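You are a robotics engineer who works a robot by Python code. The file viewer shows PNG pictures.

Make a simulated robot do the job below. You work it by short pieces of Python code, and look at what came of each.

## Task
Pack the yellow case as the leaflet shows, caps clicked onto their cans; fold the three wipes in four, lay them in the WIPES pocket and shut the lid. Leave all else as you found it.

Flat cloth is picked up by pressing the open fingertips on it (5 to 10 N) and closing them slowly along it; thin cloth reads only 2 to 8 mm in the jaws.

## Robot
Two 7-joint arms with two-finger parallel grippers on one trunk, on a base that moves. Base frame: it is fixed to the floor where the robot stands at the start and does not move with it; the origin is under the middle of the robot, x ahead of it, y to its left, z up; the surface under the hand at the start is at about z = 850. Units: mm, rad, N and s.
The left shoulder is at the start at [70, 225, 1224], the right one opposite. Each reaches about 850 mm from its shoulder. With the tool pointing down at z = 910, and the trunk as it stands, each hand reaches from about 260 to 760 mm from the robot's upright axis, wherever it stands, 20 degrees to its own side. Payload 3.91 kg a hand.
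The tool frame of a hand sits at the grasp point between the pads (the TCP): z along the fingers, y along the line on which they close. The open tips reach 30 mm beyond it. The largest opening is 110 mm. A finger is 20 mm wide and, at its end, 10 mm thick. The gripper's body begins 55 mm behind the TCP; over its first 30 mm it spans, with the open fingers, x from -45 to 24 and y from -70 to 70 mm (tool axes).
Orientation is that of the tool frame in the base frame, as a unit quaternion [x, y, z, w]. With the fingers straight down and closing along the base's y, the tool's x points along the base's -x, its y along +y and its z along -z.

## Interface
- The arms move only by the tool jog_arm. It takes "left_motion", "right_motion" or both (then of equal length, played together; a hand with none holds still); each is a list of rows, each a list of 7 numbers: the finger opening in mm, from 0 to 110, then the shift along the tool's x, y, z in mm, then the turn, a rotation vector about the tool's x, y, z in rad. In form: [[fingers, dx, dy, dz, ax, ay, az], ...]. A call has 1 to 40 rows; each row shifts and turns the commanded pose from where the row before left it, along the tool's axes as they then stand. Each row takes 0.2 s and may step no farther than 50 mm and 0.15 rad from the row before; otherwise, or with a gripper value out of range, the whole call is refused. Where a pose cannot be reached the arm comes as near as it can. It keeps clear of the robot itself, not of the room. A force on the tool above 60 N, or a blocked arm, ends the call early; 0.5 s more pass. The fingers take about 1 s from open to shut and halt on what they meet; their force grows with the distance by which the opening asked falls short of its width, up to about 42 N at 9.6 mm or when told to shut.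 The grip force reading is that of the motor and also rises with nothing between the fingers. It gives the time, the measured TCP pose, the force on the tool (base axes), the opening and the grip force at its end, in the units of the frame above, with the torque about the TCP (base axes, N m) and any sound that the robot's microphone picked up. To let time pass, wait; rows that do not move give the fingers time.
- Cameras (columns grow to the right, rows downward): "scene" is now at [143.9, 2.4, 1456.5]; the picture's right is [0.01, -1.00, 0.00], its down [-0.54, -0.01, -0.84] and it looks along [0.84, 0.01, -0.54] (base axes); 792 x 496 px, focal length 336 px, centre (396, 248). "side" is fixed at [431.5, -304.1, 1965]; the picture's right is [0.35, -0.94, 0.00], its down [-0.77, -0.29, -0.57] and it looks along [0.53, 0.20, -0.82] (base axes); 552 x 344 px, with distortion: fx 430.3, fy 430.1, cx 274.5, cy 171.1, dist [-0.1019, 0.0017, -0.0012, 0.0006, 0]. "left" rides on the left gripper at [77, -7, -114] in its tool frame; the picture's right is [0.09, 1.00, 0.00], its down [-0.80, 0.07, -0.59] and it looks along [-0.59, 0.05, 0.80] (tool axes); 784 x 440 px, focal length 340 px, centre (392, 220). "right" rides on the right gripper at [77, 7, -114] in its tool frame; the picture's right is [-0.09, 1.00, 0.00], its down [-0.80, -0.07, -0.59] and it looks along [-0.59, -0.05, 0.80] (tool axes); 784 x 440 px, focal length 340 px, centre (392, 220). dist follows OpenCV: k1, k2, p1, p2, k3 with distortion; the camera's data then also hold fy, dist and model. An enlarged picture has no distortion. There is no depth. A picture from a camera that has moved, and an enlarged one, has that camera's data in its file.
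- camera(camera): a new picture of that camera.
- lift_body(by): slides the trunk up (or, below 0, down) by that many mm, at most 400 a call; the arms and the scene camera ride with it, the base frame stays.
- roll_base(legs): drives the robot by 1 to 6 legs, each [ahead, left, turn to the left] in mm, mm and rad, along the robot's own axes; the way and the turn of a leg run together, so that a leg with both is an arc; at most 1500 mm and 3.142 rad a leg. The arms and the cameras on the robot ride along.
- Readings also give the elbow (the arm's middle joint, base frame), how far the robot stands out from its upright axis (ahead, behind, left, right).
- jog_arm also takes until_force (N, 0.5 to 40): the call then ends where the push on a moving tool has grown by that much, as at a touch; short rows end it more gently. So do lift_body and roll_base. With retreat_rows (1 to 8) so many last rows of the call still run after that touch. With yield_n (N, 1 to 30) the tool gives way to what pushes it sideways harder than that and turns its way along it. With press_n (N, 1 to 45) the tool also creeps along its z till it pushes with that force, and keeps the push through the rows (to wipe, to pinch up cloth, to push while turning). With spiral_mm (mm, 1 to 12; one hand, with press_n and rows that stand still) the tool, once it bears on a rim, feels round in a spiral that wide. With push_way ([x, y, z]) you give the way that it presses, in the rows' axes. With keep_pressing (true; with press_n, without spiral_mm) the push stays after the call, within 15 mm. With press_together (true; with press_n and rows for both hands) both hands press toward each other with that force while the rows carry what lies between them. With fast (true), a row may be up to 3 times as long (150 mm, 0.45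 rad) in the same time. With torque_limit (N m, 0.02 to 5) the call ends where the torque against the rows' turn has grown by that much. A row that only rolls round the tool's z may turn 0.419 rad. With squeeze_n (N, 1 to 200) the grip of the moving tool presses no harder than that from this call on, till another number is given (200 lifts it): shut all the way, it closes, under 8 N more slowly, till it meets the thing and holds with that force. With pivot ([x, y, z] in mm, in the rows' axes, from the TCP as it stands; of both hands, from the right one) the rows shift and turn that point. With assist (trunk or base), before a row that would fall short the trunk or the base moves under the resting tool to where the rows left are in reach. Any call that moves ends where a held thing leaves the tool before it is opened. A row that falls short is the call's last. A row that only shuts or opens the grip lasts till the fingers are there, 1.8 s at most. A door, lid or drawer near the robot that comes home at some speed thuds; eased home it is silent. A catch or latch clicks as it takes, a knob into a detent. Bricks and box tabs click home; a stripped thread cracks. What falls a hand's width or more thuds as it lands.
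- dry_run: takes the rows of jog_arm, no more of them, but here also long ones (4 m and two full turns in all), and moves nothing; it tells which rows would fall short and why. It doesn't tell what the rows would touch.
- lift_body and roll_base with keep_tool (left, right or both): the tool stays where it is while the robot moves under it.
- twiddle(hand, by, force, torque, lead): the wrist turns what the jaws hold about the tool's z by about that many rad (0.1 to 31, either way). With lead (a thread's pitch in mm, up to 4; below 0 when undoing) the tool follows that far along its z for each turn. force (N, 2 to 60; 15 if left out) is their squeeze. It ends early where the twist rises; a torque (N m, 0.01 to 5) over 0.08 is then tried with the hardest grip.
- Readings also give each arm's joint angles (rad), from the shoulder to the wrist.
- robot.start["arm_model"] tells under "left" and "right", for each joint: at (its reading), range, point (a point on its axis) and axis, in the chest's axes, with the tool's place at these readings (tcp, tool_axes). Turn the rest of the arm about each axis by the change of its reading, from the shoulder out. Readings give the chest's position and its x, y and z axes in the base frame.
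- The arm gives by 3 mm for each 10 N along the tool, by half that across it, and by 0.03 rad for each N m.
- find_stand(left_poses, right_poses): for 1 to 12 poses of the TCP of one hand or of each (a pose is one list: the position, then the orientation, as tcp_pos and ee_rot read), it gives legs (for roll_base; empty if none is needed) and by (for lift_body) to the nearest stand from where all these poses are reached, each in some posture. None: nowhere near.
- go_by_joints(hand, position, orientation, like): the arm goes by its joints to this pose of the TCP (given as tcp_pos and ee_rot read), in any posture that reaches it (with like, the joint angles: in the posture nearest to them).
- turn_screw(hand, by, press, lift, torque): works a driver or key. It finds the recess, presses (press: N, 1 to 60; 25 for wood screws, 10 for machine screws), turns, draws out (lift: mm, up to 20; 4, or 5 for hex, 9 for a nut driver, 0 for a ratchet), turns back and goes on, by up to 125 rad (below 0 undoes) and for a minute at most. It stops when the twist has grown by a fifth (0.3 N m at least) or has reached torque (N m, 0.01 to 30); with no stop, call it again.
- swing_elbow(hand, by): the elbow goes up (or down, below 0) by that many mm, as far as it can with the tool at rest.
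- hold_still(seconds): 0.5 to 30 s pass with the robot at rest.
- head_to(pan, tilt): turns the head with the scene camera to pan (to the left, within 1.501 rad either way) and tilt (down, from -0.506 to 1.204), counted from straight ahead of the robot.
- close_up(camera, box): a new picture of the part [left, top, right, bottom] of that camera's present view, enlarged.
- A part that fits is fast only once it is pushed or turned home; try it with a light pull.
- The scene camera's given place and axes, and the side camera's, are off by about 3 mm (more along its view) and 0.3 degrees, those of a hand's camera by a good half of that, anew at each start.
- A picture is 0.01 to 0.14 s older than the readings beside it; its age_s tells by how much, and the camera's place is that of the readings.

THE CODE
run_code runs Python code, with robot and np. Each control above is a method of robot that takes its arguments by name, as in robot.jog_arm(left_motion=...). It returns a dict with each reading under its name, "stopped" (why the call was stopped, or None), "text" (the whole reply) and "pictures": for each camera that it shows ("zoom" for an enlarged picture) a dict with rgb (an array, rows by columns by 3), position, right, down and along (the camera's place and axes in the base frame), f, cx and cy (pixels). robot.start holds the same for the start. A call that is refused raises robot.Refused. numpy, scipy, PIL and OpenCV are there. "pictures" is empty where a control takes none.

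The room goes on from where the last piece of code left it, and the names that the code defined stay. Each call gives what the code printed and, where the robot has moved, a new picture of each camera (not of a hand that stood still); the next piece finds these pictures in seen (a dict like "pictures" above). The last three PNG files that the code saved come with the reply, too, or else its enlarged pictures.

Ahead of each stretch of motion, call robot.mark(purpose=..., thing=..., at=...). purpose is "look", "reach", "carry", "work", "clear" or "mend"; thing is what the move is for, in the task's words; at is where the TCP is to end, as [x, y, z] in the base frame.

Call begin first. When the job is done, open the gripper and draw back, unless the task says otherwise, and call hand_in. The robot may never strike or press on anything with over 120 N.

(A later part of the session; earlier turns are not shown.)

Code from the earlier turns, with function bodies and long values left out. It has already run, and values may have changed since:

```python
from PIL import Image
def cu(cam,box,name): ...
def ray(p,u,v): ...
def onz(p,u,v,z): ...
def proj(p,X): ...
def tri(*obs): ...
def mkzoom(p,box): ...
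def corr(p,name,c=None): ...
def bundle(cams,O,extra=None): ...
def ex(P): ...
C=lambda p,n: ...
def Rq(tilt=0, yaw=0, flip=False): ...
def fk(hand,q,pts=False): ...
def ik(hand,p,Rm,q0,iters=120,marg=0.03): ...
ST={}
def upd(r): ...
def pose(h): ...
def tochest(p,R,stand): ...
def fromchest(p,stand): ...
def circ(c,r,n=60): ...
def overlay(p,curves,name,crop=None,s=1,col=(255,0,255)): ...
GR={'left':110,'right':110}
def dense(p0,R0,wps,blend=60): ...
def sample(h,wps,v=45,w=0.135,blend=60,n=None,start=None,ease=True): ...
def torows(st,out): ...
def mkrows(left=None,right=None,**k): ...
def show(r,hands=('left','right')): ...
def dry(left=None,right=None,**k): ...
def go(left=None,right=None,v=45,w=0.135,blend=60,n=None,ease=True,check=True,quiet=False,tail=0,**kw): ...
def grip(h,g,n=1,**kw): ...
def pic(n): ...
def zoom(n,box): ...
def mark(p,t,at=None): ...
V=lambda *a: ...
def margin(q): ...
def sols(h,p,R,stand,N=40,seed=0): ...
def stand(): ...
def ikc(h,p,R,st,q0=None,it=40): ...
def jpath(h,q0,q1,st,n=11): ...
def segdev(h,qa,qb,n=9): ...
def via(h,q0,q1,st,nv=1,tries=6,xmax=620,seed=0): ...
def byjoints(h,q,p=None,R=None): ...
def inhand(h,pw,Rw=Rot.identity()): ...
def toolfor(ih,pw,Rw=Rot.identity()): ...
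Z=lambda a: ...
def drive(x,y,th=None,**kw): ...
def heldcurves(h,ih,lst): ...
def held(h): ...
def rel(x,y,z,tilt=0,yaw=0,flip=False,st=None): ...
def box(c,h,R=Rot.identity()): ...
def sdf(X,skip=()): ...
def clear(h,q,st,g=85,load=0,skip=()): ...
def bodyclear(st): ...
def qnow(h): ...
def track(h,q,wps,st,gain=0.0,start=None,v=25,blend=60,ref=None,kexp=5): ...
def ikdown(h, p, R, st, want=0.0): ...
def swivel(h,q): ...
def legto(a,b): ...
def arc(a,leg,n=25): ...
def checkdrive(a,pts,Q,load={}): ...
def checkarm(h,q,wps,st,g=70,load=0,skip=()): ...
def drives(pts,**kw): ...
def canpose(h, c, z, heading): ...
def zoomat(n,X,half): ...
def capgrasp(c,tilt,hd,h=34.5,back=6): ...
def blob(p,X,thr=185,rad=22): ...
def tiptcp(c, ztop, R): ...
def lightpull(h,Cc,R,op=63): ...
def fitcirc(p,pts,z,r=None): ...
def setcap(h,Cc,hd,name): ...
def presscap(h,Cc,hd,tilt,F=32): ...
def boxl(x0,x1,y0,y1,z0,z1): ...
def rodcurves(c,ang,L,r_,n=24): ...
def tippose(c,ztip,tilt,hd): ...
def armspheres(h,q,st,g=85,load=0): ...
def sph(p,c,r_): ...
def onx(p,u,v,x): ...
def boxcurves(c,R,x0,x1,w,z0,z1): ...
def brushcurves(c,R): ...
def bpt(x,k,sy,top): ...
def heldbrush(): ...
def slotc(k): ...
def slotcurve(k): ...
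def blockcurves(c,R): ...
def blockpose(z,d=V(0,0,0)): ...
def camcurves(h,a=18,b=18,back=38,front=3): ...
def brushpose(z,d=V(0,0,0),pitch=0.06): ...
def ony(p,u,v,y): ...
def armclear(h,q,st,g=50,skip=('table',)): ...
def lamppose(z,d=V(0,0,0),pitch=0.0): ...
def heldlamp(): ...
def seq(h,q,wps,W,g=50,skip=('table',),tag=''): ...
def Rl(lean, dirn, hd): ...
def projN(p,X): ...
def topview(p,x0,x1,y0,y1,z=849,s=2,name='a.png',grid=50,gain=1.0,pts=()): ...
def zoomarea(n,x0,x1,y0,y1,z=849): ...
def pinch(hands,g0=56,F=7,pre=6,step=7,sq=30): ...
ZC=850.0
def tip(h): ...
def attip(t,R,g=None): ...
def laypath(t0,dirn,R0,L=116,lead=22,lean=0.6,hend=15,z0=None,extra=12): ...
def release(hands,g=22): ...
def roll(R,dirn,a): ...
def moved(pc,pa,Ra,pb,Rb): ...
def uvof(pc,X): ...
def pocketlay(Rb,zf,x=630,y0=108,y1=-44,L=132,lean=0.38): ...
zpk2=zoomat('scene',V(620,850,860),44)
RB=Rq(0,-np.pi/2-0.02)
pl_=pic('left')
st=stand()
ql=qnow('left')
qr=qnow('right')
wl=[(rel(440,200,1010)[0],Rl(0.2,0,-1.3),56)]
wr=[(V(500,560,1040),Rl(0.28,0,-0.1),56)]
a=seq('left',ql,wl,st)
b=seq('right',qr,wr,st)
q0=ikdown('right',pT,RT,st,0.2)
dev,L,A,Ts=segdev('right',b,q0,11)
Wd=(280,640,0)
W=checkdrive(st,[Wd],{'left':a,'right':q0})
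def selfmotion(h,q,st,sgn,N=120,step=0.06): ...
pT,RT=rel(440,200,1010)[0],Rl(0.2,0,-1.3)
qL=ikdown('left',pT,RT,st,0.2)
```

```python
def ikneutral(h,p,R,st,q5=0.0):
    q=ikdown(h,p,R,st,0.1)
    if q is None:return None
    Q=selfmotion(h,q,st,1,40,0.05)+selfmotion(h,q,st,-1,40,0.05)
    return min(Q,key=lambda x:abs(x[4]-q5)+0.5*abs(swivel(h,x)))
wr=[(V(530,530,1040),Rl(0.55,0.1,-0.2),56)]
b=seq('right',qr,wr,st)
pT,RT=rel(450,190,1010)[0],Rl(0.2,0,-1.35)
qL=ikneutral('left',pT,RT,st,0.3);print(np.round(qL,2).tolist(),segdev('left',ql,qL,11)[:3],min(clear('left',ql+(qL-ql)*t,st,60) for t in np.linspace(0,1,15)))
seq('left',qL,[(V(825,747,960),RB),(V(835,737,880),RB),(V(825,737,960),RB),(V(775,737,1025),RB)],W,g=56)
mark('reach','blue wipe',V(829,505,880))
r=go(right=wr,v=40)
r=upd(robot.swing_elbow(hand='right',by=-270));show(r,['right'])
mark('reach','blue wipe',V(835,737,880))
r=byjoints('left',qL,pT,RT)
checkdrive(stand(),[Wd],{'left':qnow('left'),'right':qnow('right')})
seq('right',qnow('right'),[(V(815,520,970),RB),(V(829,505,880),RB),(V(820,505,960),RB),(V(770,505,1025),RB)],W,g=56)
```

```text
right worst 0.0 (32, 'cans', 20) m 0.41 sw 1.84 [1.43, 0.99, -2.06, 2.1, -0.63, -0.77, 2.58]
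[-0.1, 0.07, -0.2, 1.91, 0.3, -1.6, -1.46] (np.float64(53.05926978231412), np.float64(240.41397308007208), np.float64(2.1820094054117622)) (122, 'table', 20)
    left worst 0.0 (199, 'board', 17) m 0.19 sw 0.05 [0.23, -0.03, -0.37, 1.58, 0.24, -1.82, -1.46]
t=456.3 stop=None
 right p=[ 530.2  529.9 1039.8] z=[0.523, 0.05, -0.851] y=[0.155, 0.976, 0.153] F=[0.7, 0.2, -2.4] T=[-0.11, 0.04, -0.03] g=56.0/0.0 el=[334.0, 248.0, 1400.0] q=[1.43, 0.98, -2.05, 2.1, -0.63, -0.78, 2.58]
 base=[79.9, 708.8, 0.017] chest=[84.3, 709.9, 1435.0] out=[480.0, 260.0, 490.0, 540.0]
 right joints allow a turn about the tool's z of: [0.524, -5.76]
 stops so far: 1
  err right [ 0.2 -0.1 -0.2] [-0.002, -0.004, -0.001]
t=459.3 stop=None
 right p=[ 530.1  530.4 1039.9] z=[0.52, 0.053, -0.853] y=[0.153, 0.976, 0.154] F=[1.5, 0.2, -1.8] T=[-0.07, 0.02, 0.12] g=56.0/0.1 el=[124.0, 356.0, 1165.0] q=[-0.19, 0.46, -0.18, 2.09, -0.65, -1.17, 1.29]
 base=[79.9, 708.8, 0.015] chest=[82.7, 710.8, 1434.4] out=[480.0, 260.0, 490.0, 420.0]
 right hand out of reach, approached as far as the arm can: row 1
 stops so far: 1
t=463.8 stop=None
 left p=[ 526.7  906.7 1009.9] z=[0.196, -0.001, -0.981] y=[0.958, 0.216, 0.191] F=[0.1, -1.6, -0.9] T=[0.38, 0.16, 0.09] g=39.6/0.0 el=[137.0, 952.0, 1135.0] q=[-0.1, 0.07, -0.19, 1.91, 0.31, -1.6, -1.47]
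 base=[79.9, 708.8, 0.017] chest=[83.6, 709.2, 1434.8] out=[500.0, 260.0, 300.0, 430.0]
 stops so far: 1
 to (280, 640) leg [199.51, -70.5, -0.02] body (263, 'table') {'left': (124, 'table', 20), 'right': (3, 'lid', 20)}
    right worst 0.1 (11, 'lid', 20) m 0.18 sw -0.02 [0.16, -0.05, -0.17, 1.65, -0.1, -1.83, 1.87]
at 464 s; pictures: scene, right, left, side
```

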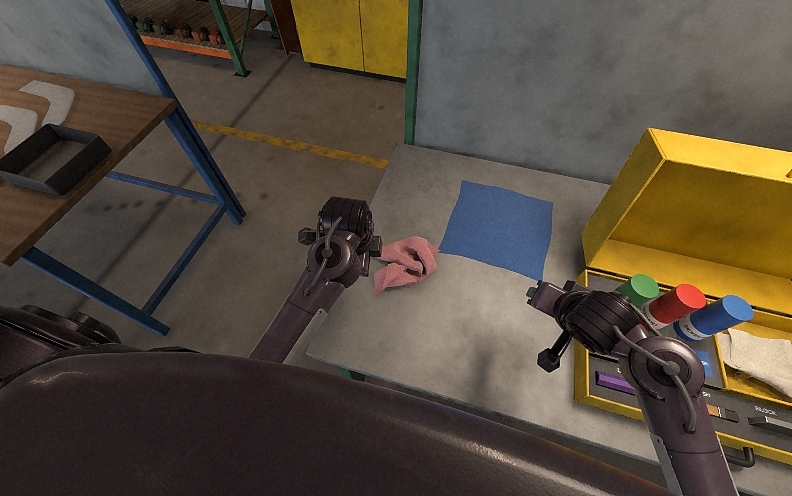

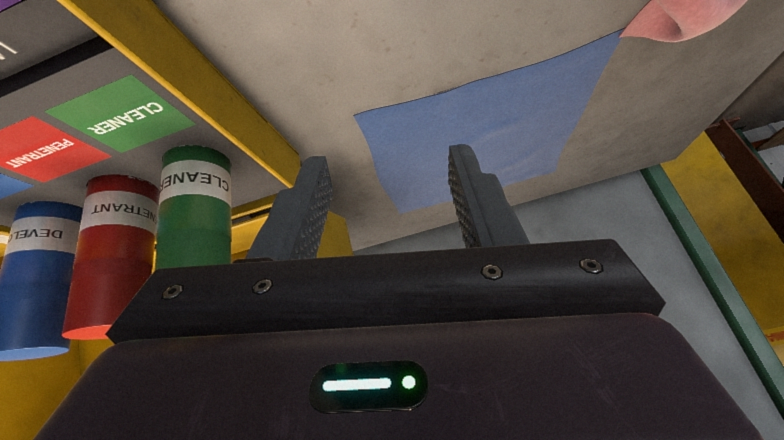

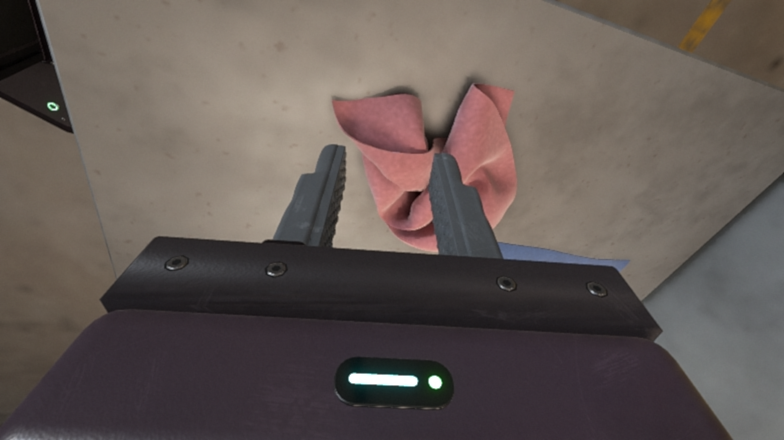

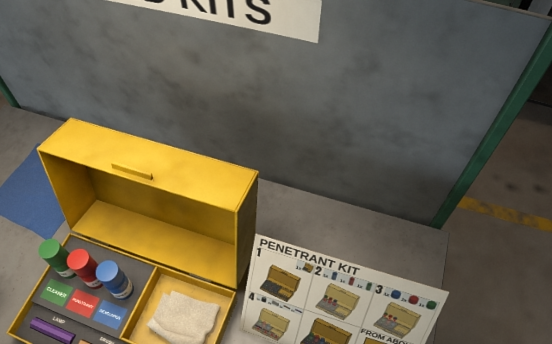

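```python
zpinkL2=zoom('left',[300,60,560,260]);Image.fromarray(zpinkL2['rgb']).save('a.png')
wr=[(rel(450,-105,1010)[0],Rl(0.2,0,-1.35),56)]
b=seq('right',qnow('right'),wr,stand())
W=checkdrive(stand(),[Wd],{'left':qnow('left'),'right':b})
mark('reach','blue wipe',V(829,505,880))
r=go(right=wr,v=40)
cl=min(clear('right',qnow('right'),s_,56) for s_ in arc(stand(),legto(stand(),W)));print(cl);assert cl[0]>35
r=drives([Wd])
zz=zoomarea('scene',660,1020,440,830);topview(zz,660,1020,440,830,z=851,name='b.png')
```

```text
right worst 0.2 (138, 'cans', 20) m 0.39 sw 0.08 [-0.03, 0.08, -0.35, 1.85, -0.15, -1.61, 1.87]
 to (280, 640) leg [199.51, -70.5, -0.02] body (263, 'table') {'left': (124, 'table', 20), 'right': (86, 'lid', 13)}
t=466.6 stop=None
 right p=[ 531.7  612.  1010.3] z=[0.197, 0.001, -0.98] y=[0.957, 0.219, 0.192] F=[0.4, -1.5, -2.2] T=[0.24, -0.02, 0.08] g=56.0/0.1 el=[166.0, 469.0, 1135.0] q=[-0.02, 0.08, -0.36, 1.85, -0.12, -1.62, 1.85]
 base=[79.9, 708.8, 0.017] chest=[83.9, 710.1, 1434.8] out=[500.0, 260.0, 300.0, 300.0]
 right joints allow a turn about the tool's z of: [2.269, -2.094]
 stops so far: 1
  err right [0.1 0.5 0.3] [0.001, 0.002, -0.0]
(88, 'lid', 13)
t=468.9 stop=None
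 left p=[ 726.2  831.5 1009.4] z=[0.194, -0.004, -0.981] y=[0.96, 0.204, 0.189] F=[0.3, -1.2, -0.4] T=[0.17, 0.09, -0.05] g=39.6/0.0 el=[335.0, 882.0, 1135.0] q=[-0.1, 0.07, -0.19, 1.91, 0.31, -1.6, -1.47]
 right p=[ 726.7  536.2 1009.7] z=[0.196, -0.002, -0.981] y=[0.96, 0.205, 0.191] F=[-0.3, -0.7, -0.1] T=[0.08, -0.04, 0.0] g=56.0/0.0 el=[358.0, 399.0, 1135.0] q=[-0.02, 0.08, -0.36, 1.85, -0.12, -1.62, 1.85]
 base=[272.2, 640.8, -0.001] chest=[280.6, 640.7, 1434.8] out=[500.0, 260.0, 300.0, 300.0]
 stops so far: 1
at 469 s; pictures: scene, right, left, side, a.png, b.png
```

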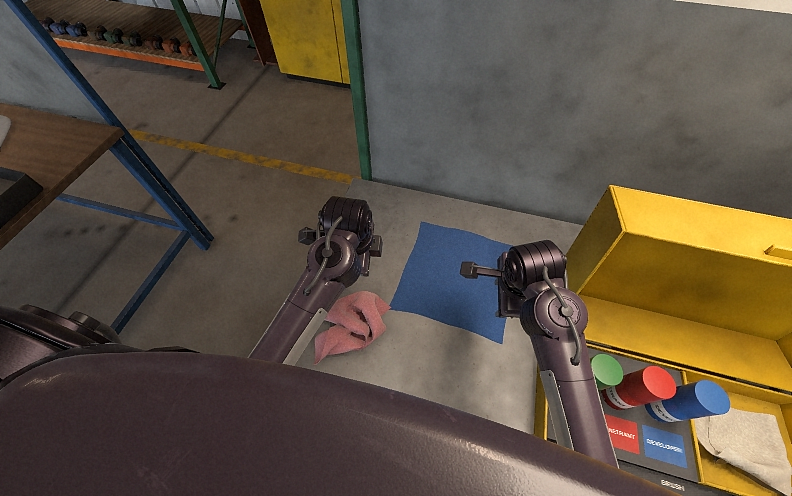

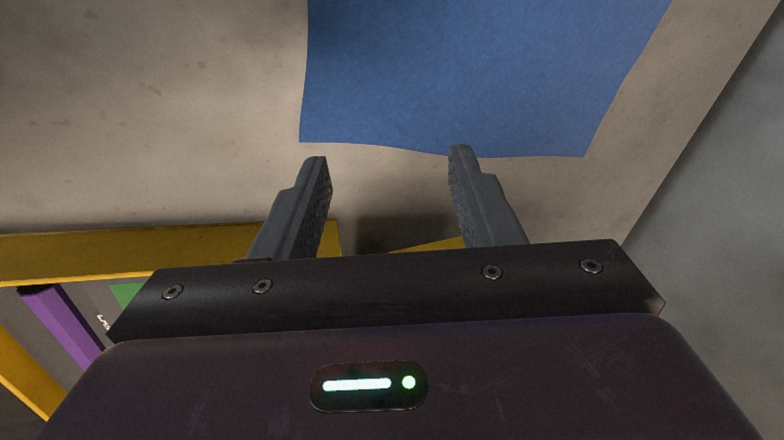

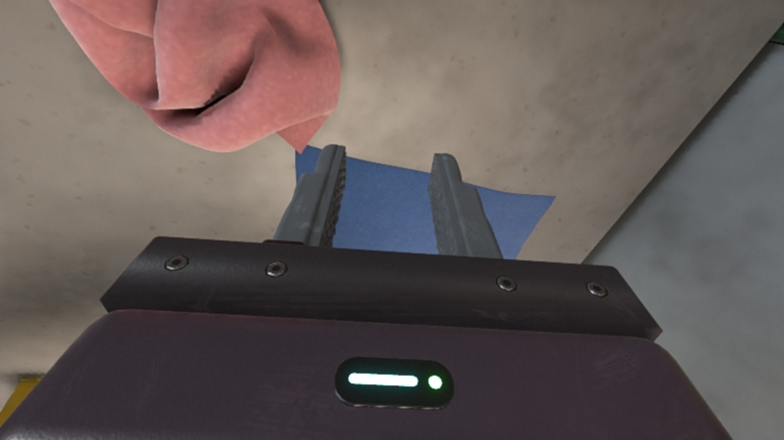

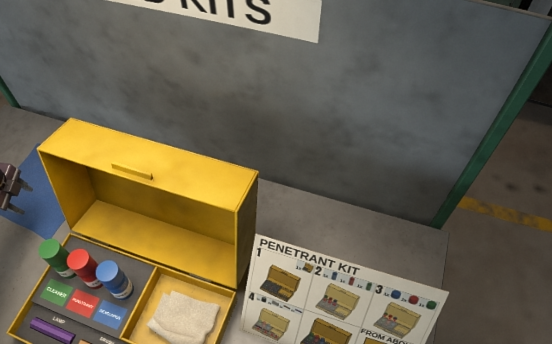

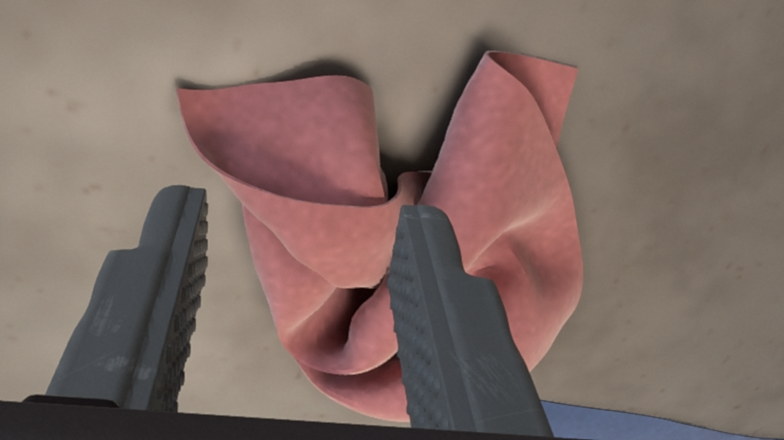

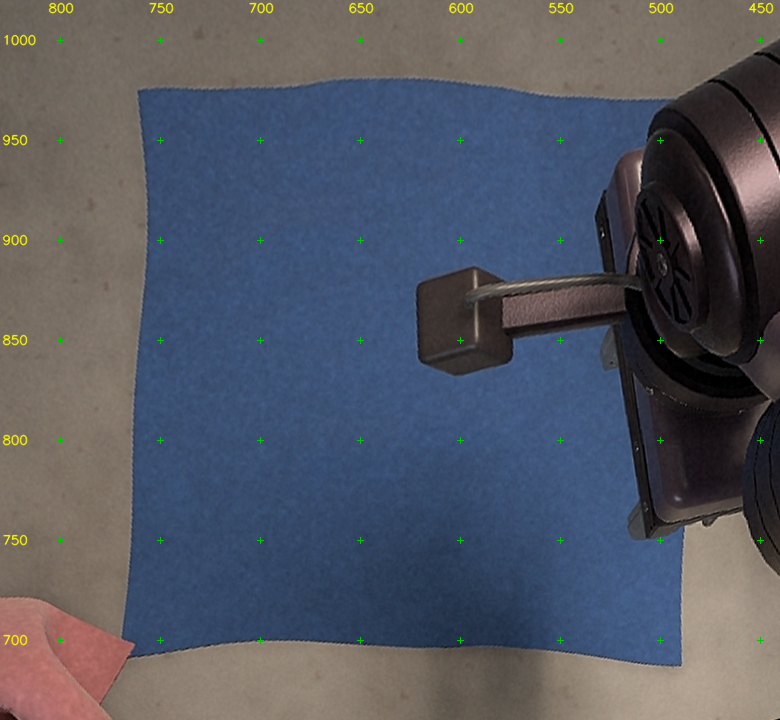

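```python
K={}
for nm,a,b in[('C',(264,141),(577,68)),('lobe',(238,205),(487,51)),('fold',(245,429),(177,88)),('B',(323,249),(387,203)),('kink',(247,300),(370,86))]:
    K[nm],e=tri((zpk2,*a),(zpinkL2,*b));print(nm,K[nm],e)
for a,b in[('C','lobe'),('B','fold'),('fold','kink')]:print(a,b,np.linalg.norm(K[a]-K[b]))
z6=zoom('right',[280,120,600,180]);Image.fromarray(z6['rgb']).save('a.png')
z7=zoom('left',[200,60,360,170]);Image.fromarray(z7['rgb']).save('b.png');zpinkL3=z7
zpk3=zoomat('scene',V(630,840,860),48);Image.fromarray(zpk3['rgb']).save('c.png')
```

```text
C [662.7 931.9 851.7] [0.4, 0.4]
lobe [620.8 929.7 857.7] [0.2, 0.2]
fold [516.  888.  851.8] [0.5, 0.5]
B [593.1 877.5 888.6] [0.7, 0.7]
kink [578.9 908.  856.7] [4.0, 4.0]
C lobe 42.31298231948894
B fold 86.0382151349632
fold kink 66.17346613354657
at 469 s; pictures: a.png, b.png, c.png
```

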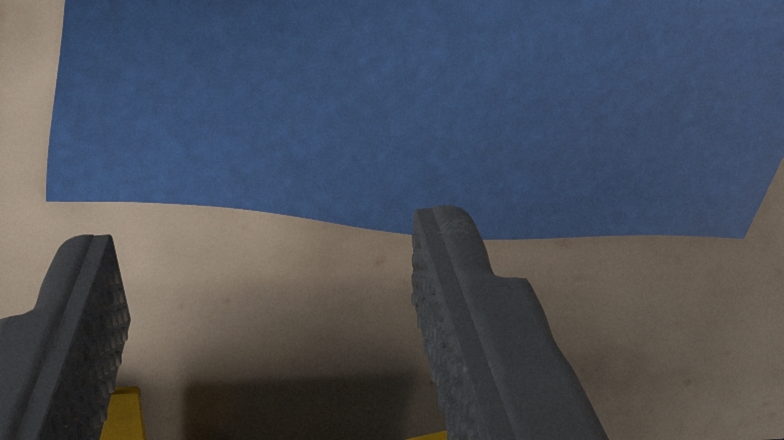

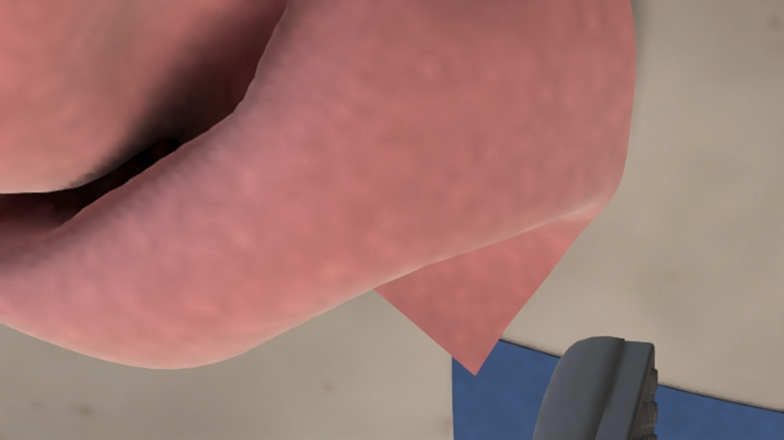

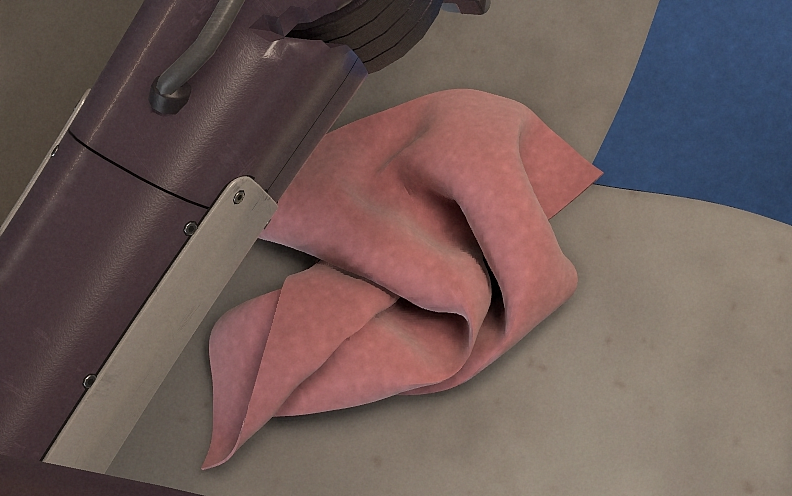

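```python
RB=Rq(0,-np.pi/2-0.025);st=stand()
pl=V(827,736,886);pr=V(821,505,886)
wl=[(pl+V(-12,12,60),RB,52),(pl,RB,52)];wr=[(pr+V(-12,8,60),RB,52),(pr,RB,52)]
seq('left',qnow('left'),wl,st);seq('right',qnow('right'),wr,st)
up=lambda p:[(p+V(-8,0,70),RB,0),(p+V(-60,0,142),RB,0)]
print(dry(left=wl+up(pl),right=wr+up(pr),v=35))
mark('reach','blue wipe',pr+V(0,0,-5))
r=go(left=wl,right=wr,v=32)
assert not r['stopped']
r=pinch(['left','right'],g0=52,F=7,pre=4,step=8.7)
```

```text
left worst 0.0 (204, 'board', 17) m 0.25 sw -0.08 [0.44, -0.15, -0.22, 0.88, 0.17, -1.34, -1.5]
    right worst 0.0 (25, 'lid', 8) m 0.34 sw 0.02 [0.39, -0.06, -0.17, 0.98, -0.06, -1.37, 1.83]
every row is in reach
t=471.1 stop=None
 left p=[826.2 735.4 886.8] z=[0.003, -0.003, -1.0] y=[1.0, -0.02, 0.003] F=[2.2, -0.3, 1.5] T=[0.15, 0.36, -0.09] g=51.7/0.0 el=[484.0, 819.0, 1172.0] q=[0.42, -0.14, -0.22, 0.92, 0.15, -1.35, -1.47]
 right p=[819.7 505.5 886.8] z=[-0.001, -0.001, -1.0] y=[1.0, -0.023, -0.001] F=[0.2, -0.5, -0.2] T=[0.02, 0.23, 0.06] g=52.0/0.2 el=[472.0, 438.0, 1164.0] q=[0.37, -0.06, -0.18, 1.01, -0.03, -1.39, 1.81]
 base=[272.2, 640.8, -0.001] chest=[280.5, 640.7, 1434.8] out=[610.0, 260.0, 290.0, 280.0]
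 left joints allow a turn about the tool's z of: [4.014, -0.175]
 right joints allow a turn about the tool's z of: [0.873, -6.283]
 stops so far: 1
  err left [-0.8 -0.6  0.8] [-0.003, -0.003, 0.005]
  err right [-1.3  0.5  0.8] [-0.001, 0.001, 0.002]
t=476.6 stop=stopped in row 9 (right hand): the held thing left the tool; the commanded pose is now the measured one
 left p=[827.5 734.9 881.6] z=[0.003, 0.006, -1.0] y=[1.0, -0.025, 0.003] F=[1.8, -1.0, 2.4] T=[0.25, 0.46, 0.0] g=4.5/0.4 el=[487.0, 819.0, 1174.0] q=[0.43, -0.14, -0.23, 0.89, 0.14, -1.34, -1.46]
 right p=[821.8 505.9 880.8] z=[-0.001, -0.004, -1.0] y=[1.0, -0.025, -0.001] F=[-0.6, 0.1, 2.5] T=[-0.1, -0.19, 0.05] g=6.0/0.7 el=[475.0, 439.0, 1165.0] q=[0.39, -0.07, -0.18, 0.98, -0.02, -1.37, 1.8]
 base=[272.3, 640.8, -0.001] chest=[280.9, 640.7, 1434.7] out=[610.0, 260.0, 290.0, 280.0]
 left joints allow a turn about the tool's z of: [4.014, -0.175]
 right joints allow a turn about the tool's z of: [0.873, -6.283]
 stops so far: 1
 stopped in row 9 (right hand): the held thing left the tool; the commanded pose is now the measured one
at 477 s; pictures: scene, right, left, side
```

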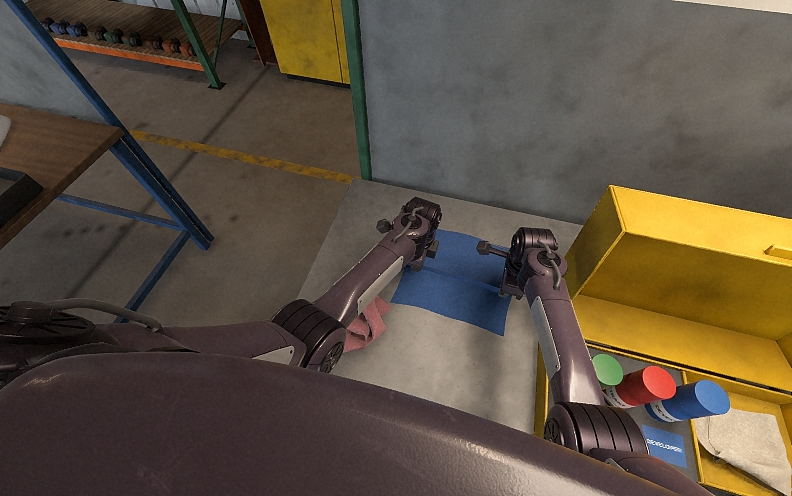

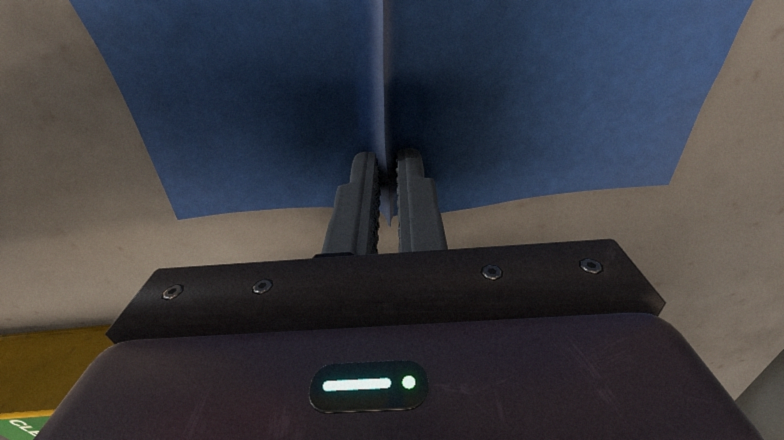

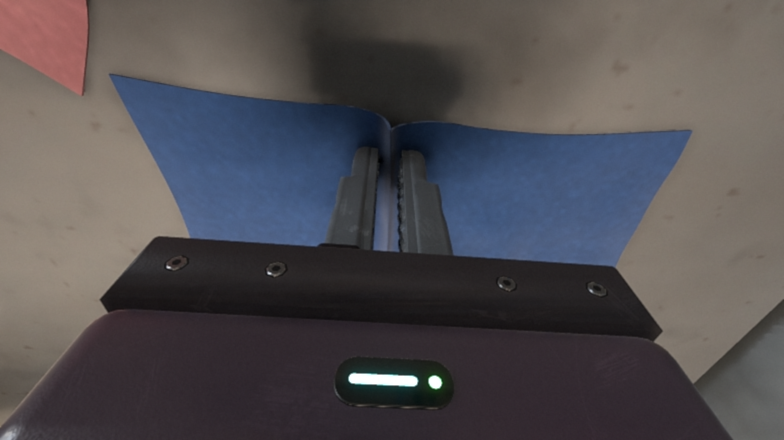

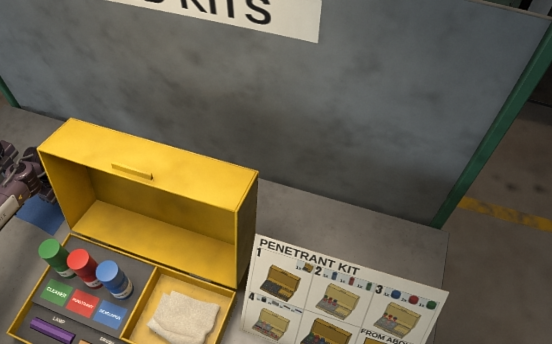

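```python
r=upd(robot.jog_arm(left_motion=[[0,0,0,0,0,0,0]],right_motion=[[0,0,0,0,0,0,0]]));show(r,['left','right'])
GR['left']=GR['right']=0
assert ST['left_grip_width']>1 and ST['right_grip_width']>1
pl,_=pose('left');pr,_=pose('right')
up=lambda p:[(p+V(-10,0,70),RB,0),(p+V(-75,-3,156),Rl(0.1,0,-np.pi/2-0.025),0)]
mark('work','blue wipe',up(pr)[-1][0])
r=go(left=up(pl),right=up(pr),v=22)
zz=zoomat('scene',V(750,620,940),70);Image.fromarray(zz['rgb']).save('a.png')
```

```text
t=478.4 stop=None
 left p=[827.2 735.5 881.5] z=[0.0, 0.006, -1.0] y=[1.0, -0.025, -0.0] F=[1.9, -2.0, 3.5] T=[0.24, 0.43, -0.02] g=2.3/26.1 el=[488.0, 819.0, 1175.0] q=[0.44, -0.14, -0.23, 0.88, 0.14, -1.34, -1.46]
 right p=[820.6 505.9 880.7] z=[0.006, -0.0, -1.0] y=[1.0, -0.025, 0.006] F=[1.7, 0.3, -0.3] T=[-0.23, 0.15, 0.04] g=2.3/25.7 el=[473.0, 439.0, 1165.0] q=[0.38, -0.07, -0.18, 0.98, -0.02, -1.36, 1.8]
 base=[272.2, 640.8, -0.001] chest=[280.1, 640.5, 1434.9] out=[610.0, 260.0, 290.0, 280.0]
 left joints allow a turn about the tool's z of: [4.014, -0.175]
 right joints allow a turn about the tool's z of: [0.873, -6.283]
 stops so far: 1
t=480.7 stop=None
 left p=[ 750.8  732.9 1037.5] z=[0.103, 0.003, -0.995] y=[0.994, -0.026, 0.103] F=[0.7, 0.6, -0.1] T=[0.02, 0.24, 0.05] g=2.3/26.2 el=[405.0, 866.0, 1140.0] q=[0.14, 0.03, -0.42, 1.75, 0.18, -1.78, -1.36]
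 right p=[ 746.2  503.4 1037.3] z=[0.089, 0.0, -0.996] y=[0.996, -0.024, 0.089] F=[0.4, 0.3, -3.0] T=[0.09, 0.01, -0.07] g=2.3/25.6 el=[388.0, 417.0, 1137.0] q=[0.08, 0.01, -0.25, 1.81, 0.04, -1.79, 1.81]
 base=[272.2, 640.8, -0.001] chest=[279.0, 640.8, 1434.8] out=[530.0, 260.0, 290.0, 280.0]
 left joints allow a turn about the tool's z of: [2.094, -0.873]
 right joints allow a turn about the tool's z of: [1.92, -1.571]
 stops so far: 1
  err left [-1.4  0.4  0. ] [0.003, -0.003, -0.0]
  err right [0.6 0.5 0.6] [0.0, 0.011, 0.001]
at 482 s; pictures: scene, right, left, side, a.png
```

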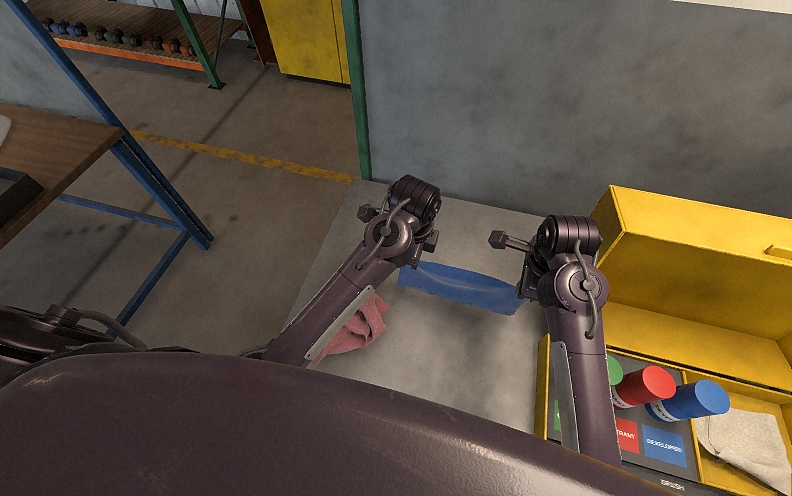

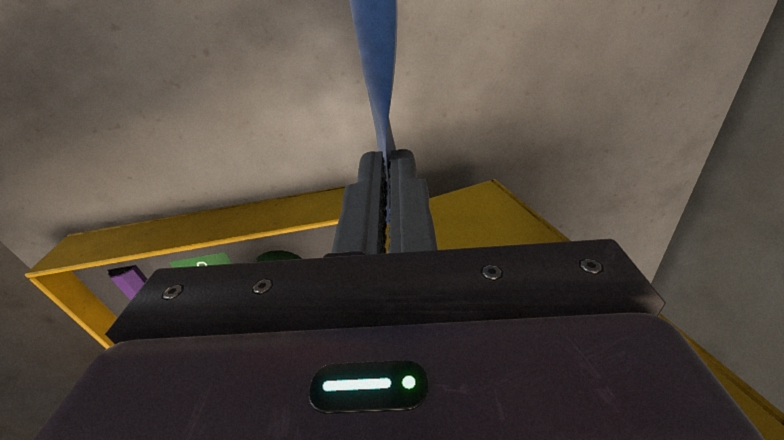

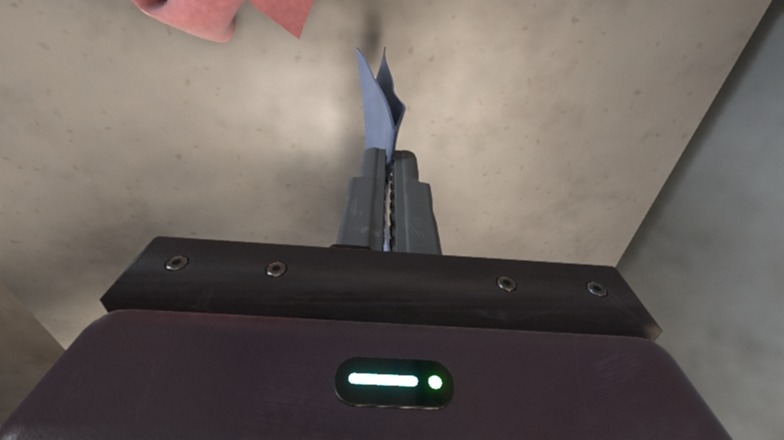

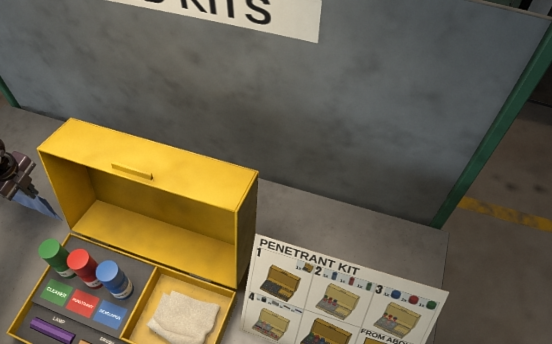

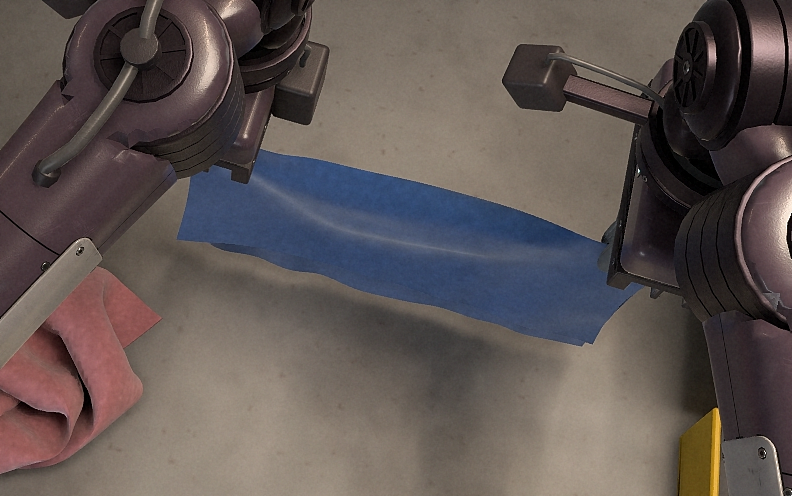

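```python
Wd=(70,618,0)
W=checkdrive(stand(),[Wd],{'left':qnow('left'),'right':qnow('right')})
mark('work','blue wipe',V(590,480,885))
r=drives([Wd])
def lay1(h,x0,L=120,hend=9,lean=0.25,dy=0):
    t=tip(h);R0=RB;y=t[1]+dy
    pts=[(x0,L+28,-0.25),(x0+24,L,-0.18),(x0+24+0.47*L,0.78*L,-0.06),(x0+24+0.8*L,0.5*L,0.1),(x0+24+0.98*L,0.25*L,0.2),(x0+24+L+8,hend,lean)]
    return [attip(V(x+t[0]-tip('right')[0],y,ZC+z),roll(R0,np.pi,a),0) for x,z,a in pts]
wl=lay1('left',440);wr=lay1('right',440)
seq('left',qnow('left'),wl,stand(),g=10);seq('right',qnow('right'),wr,stand(),g=10)
print(dry(left=wl,right=wr,v=25));print(wr[-1][0])
```

```text
to (70, 618) leg [-202.19, -22.9, 0.0] body (264, 'table') {'left': (155, 'table', 20), 'right': (45, 'lid', 14)}
t=485.4 stop=None
 left p=[ 549.5  710.1 1037.6] z=[0.103, 0.003, -0.995] y=[0.994, -0.026, 0.103] F=[0.9, -1.0, 0.3] T=[0.07, 0.22, -0.02] g=2.3/26.7 el=[205.0, 843.0, 1141.0] q=[0.14, 0.03, -0.42, 1.75, 0.18, -1.78, -1.36]
 right p=[ 544.8  480.5 1037.2] z=[0.096, 0.002, -0.995] y=[0.995, -0.024, 0.096] F=[-0.2, 0.9, -2.4] T=[-0.13, 0.0, 0.02] g=2.3/26.1 el=[186.0, 394.0, 1137.0] q=[0.08, 0.01, -0.25, 1.81, 0.04, -1.78, 1.81]
 base=[74.6, 618.5, 0.0] chest=[77.2, 618.1, 1434.9] out=[530.0, 260.0, 290.0, 280.0]
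 stops so far: 1
    left worst 0.3 (255, 'case', 14) m 0.22 sw -0.1 [0.56, -0.18, -0.16, 0.69, 0.09, -1.52, -1.45]
    right worst 0.2 (37, 'case', 14) m 0.25 sw -0.05 [0.49, -0.1, -0.11, 0.82, 0.0, -1.57, 1.74]
every row is in reach
[599.4 480.6 888.1]
at 486 s; pictures: scene, right, left, side
```

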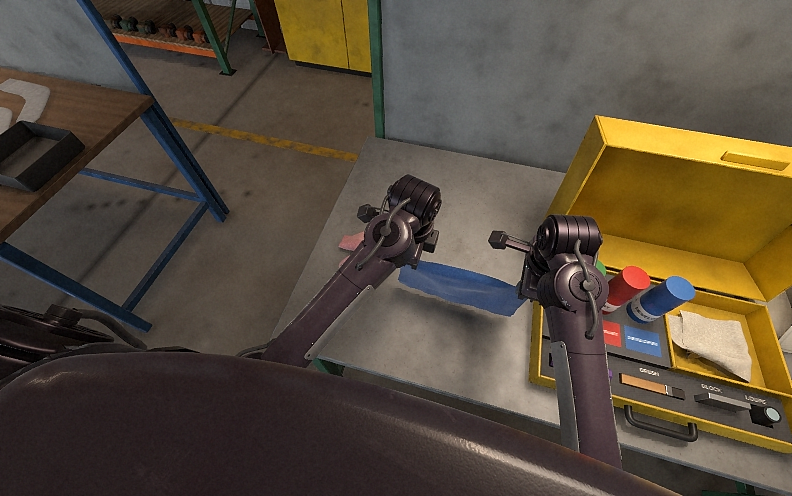

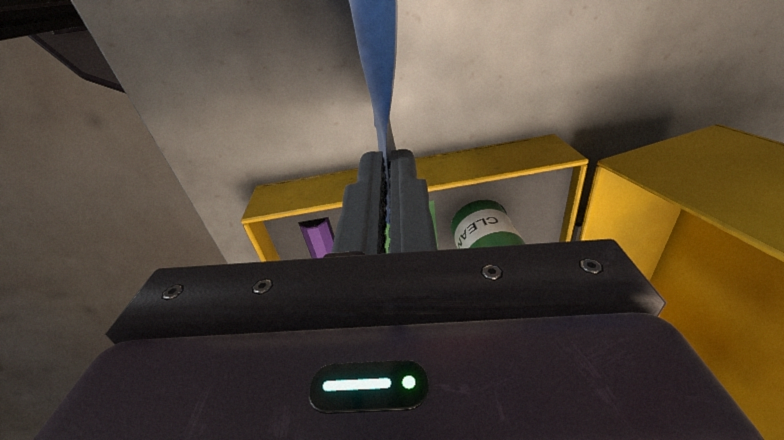

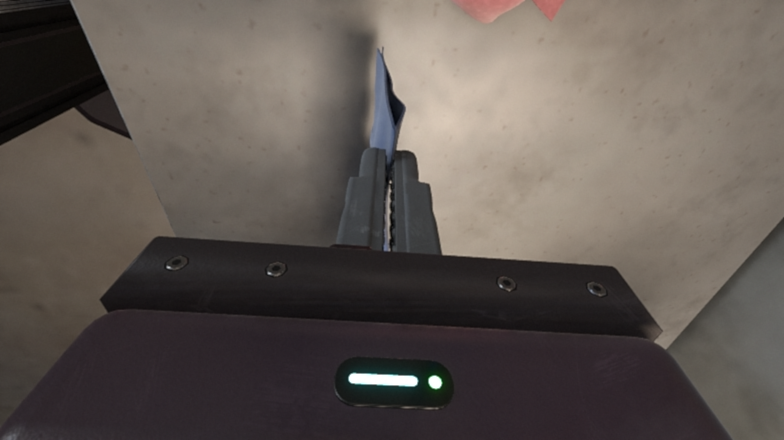

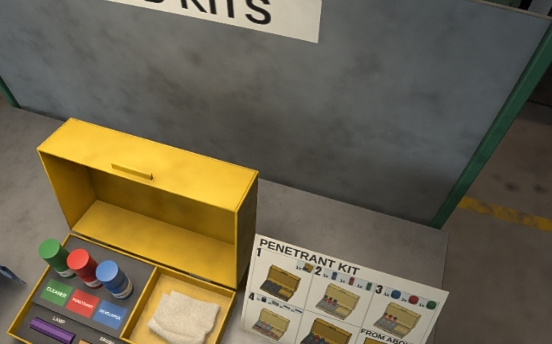

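```python
wl=lay1('left',412,L=125,lean=0.28);wr=lay1('right',412,L=125,lean=0.28)
sw=lambda w:[attip(w[-1][0]+w[-1][1].apply([0,0,30])+V(28,0,0),roll(RB,np.pi,0.15),16),attip(w[-1][0]+w[-1][1].apply([0,0,30])+V(30,0,45),RB,16)]
print(dry(left=wl+sw(wl),right=wr+sw(wr),v=25,blend=30))
mark('work','blue wipe',wr[-1][0])
r=go(left=wl,right=wr,v=22,blend=30)
zz=zoomarea('scene',350,700,400,790);topview(zz,350,700,400,790,z=851)
```

```text
every row is in reach
t=491.1 stop=None
 left p=[583.  710.3 887.4] z=[-0.274, -0.001, -0.962] y=[0.961, -0.03, -0.274] F=[0.1, 0.0, -1.1] T=[0.03, 0.05, -0.07] g=2.3/25.5 el=[297.0, 791.0, 1181.0] q=[0.47, -0.16, -0.17, 0.83, 0.05, -1.59, -1.42]
 right p=[577.8 480.8 888. ] z=[-0.276, -0.0, -0.961] y=[0.961, -0.027, -0.276] F=[-0.6, -0.3, 0.4] T=[-0.08, -0.23, 0.01] g=2.3/25.4 el=[284.0, 426.0, 1171.0] q=[0.42, -0.1, -0.13, 0.92, 0.05, -1.62, 1.71]
 base=[74.7, 618.5, 0.0] chest=[79.8, 618.2, 1434.8] out=[610.0, 260.0, 290.0, 290.0]
 left joints allow a turn about the tool's z of: [2.618, -0.349]
 right joints allow a turn about the tool's z of: [1.92, -6.109]
 stops so far: 1
  err left [ 0.8  0.1 -0.4] [-0.003, -0.002, -0.005]
  err right [0.5 0.2 0.2] [-0.001, -0.001, -0.002]
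at 491 s; pictures: scene, right, left, side, a.png
```

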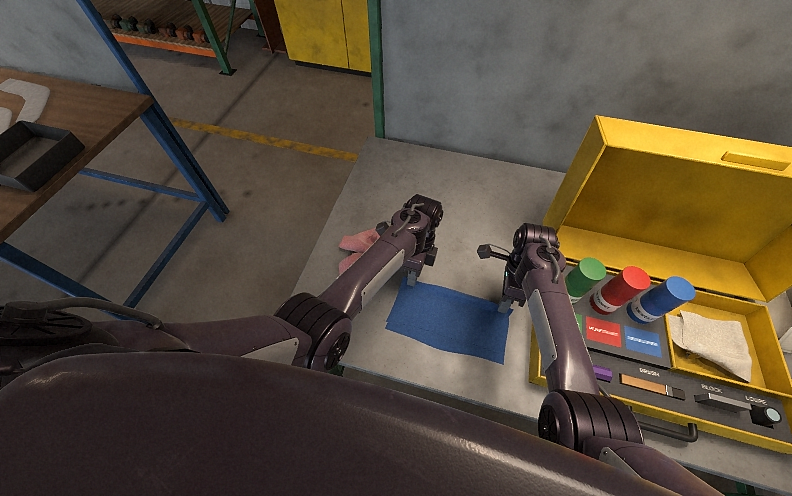

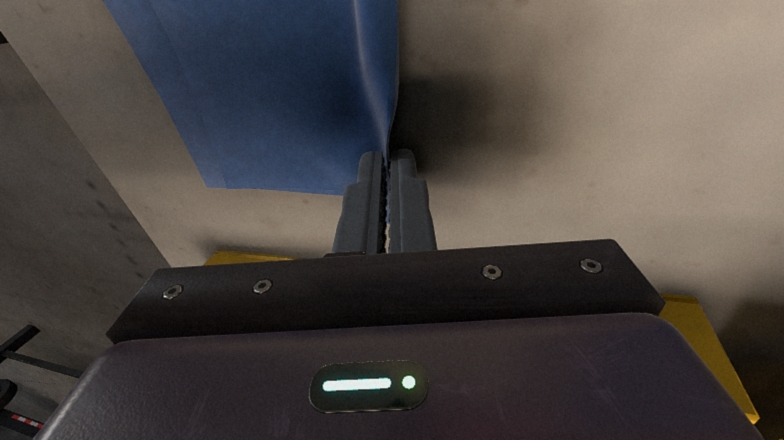

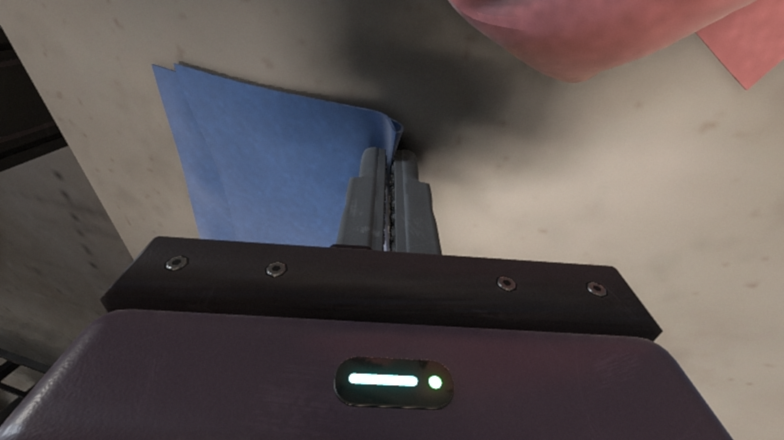

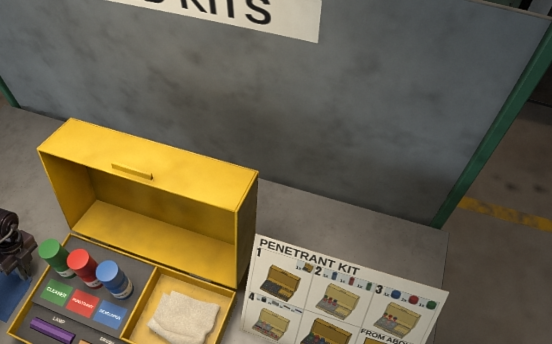

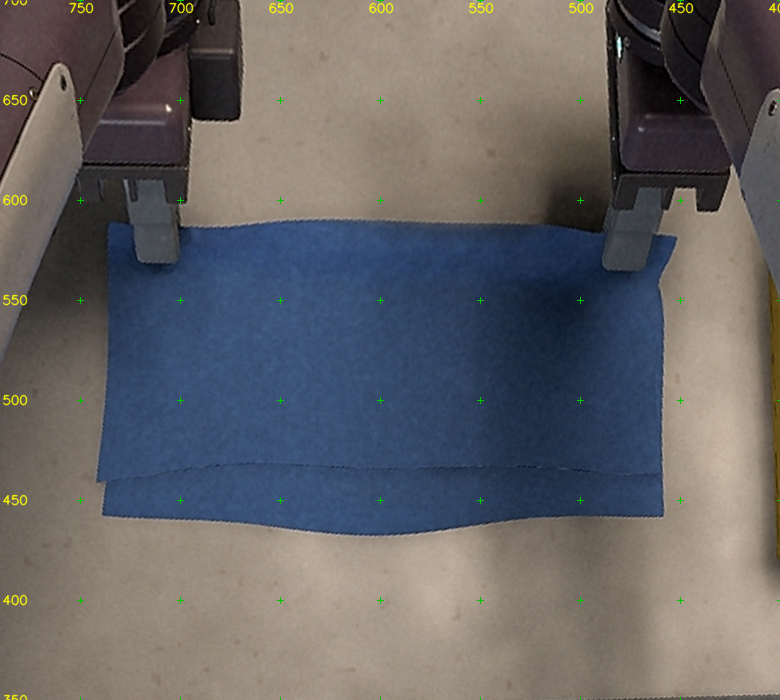

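```python
tl_,tr_=tip('left'),tip('right')
def sweep(t): return [attip(t+V(30,0,0),roll(RB,np.pi,0.15),16),attip(t+V(33,0,40),RB,16)]
wl=sweep(tl_)+[(V(540,830,1010),Rl(0.2,0,-1.2),40)]
wr=sweep(tr_)+[(V(530,520,980),Rl(0.2,0,-0.6),70)]
seq('left',qnow('left'),wl,stand(),g=20);seq('right',qnow('right'),wr,stand(),g=20)
print(dry(left=wl,right=wr,v=22,blend=12))
mark('clear','blue wipe',wr[-1][0])
release(['left','right'],16)
r=go(left=[wl[0]],right=[wr[0]],v=12,ease=False,quiet=True) if False else go(left=wl,right=wr,v=20,blend=8)
zz=zoomarea('scene',350,700,400,790);topview(zz,350,700,400,790,z=851)
```

```text
left worst 0.0 (258, 'case', 14) m 0.24 sw 0.03 [-0.07, 0.04, -0.11, 1.87, 0.22, -1.6, -1.31]
    right worst 0.3 (42, 'case', 14) m 0.31 sw 0.1 [-0.01, 0.09, -0.34, 1.75, -0.33, -1.53, 1.28]
every row is in reach
t=495.6 stop=None
 left p=[ 539.4  830.9 1010. ] z=[0.201, -0.005, -0.979] y=[0.912, 0.366, 0.186] F=[1.4, -0.5, -0.2] T=[0.09, 0.34, -0.09] g=40.4/0.1 el=[144.0, 849.0, 1134.0] q=[-0.07, 0.02, -0.08, 1.87, 0.17, -1.6, -1.28]
 right p=[529.  519.5 980.9] z=[0.198, 0.002, -0.98] y=[0.55, 0.828, 0.113] F=[0.0, 0.8, -1.5] T=[-0.17, 0.0, -0.11] g=70.3/0.0 el=[162.0, 374.0, 1136.0] q=[-0.0, 0.09, -0.35, 1.76, -0.28, -1.53, 1.24]
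 base=[74.8, 618.5, 0.0] chest=[78.4, 618.7, 1434.8] out=[510.0, 260.0, 310.0, 300.0]
 left joints allow a turn about the tool's z of: [2.793, -5.236]
 right joints allow a turn about the tool's z of: [3.316, -5.411]
 stops so far: 1
  err left [-0.6  0.9  0. ] [-0.006, -0.003, 0.003]
  err right [-1.  -0.5  0.9] [0.001, 0.0, 0.004]
at 496 s; pictures: scene, right, left, side, a.png
```

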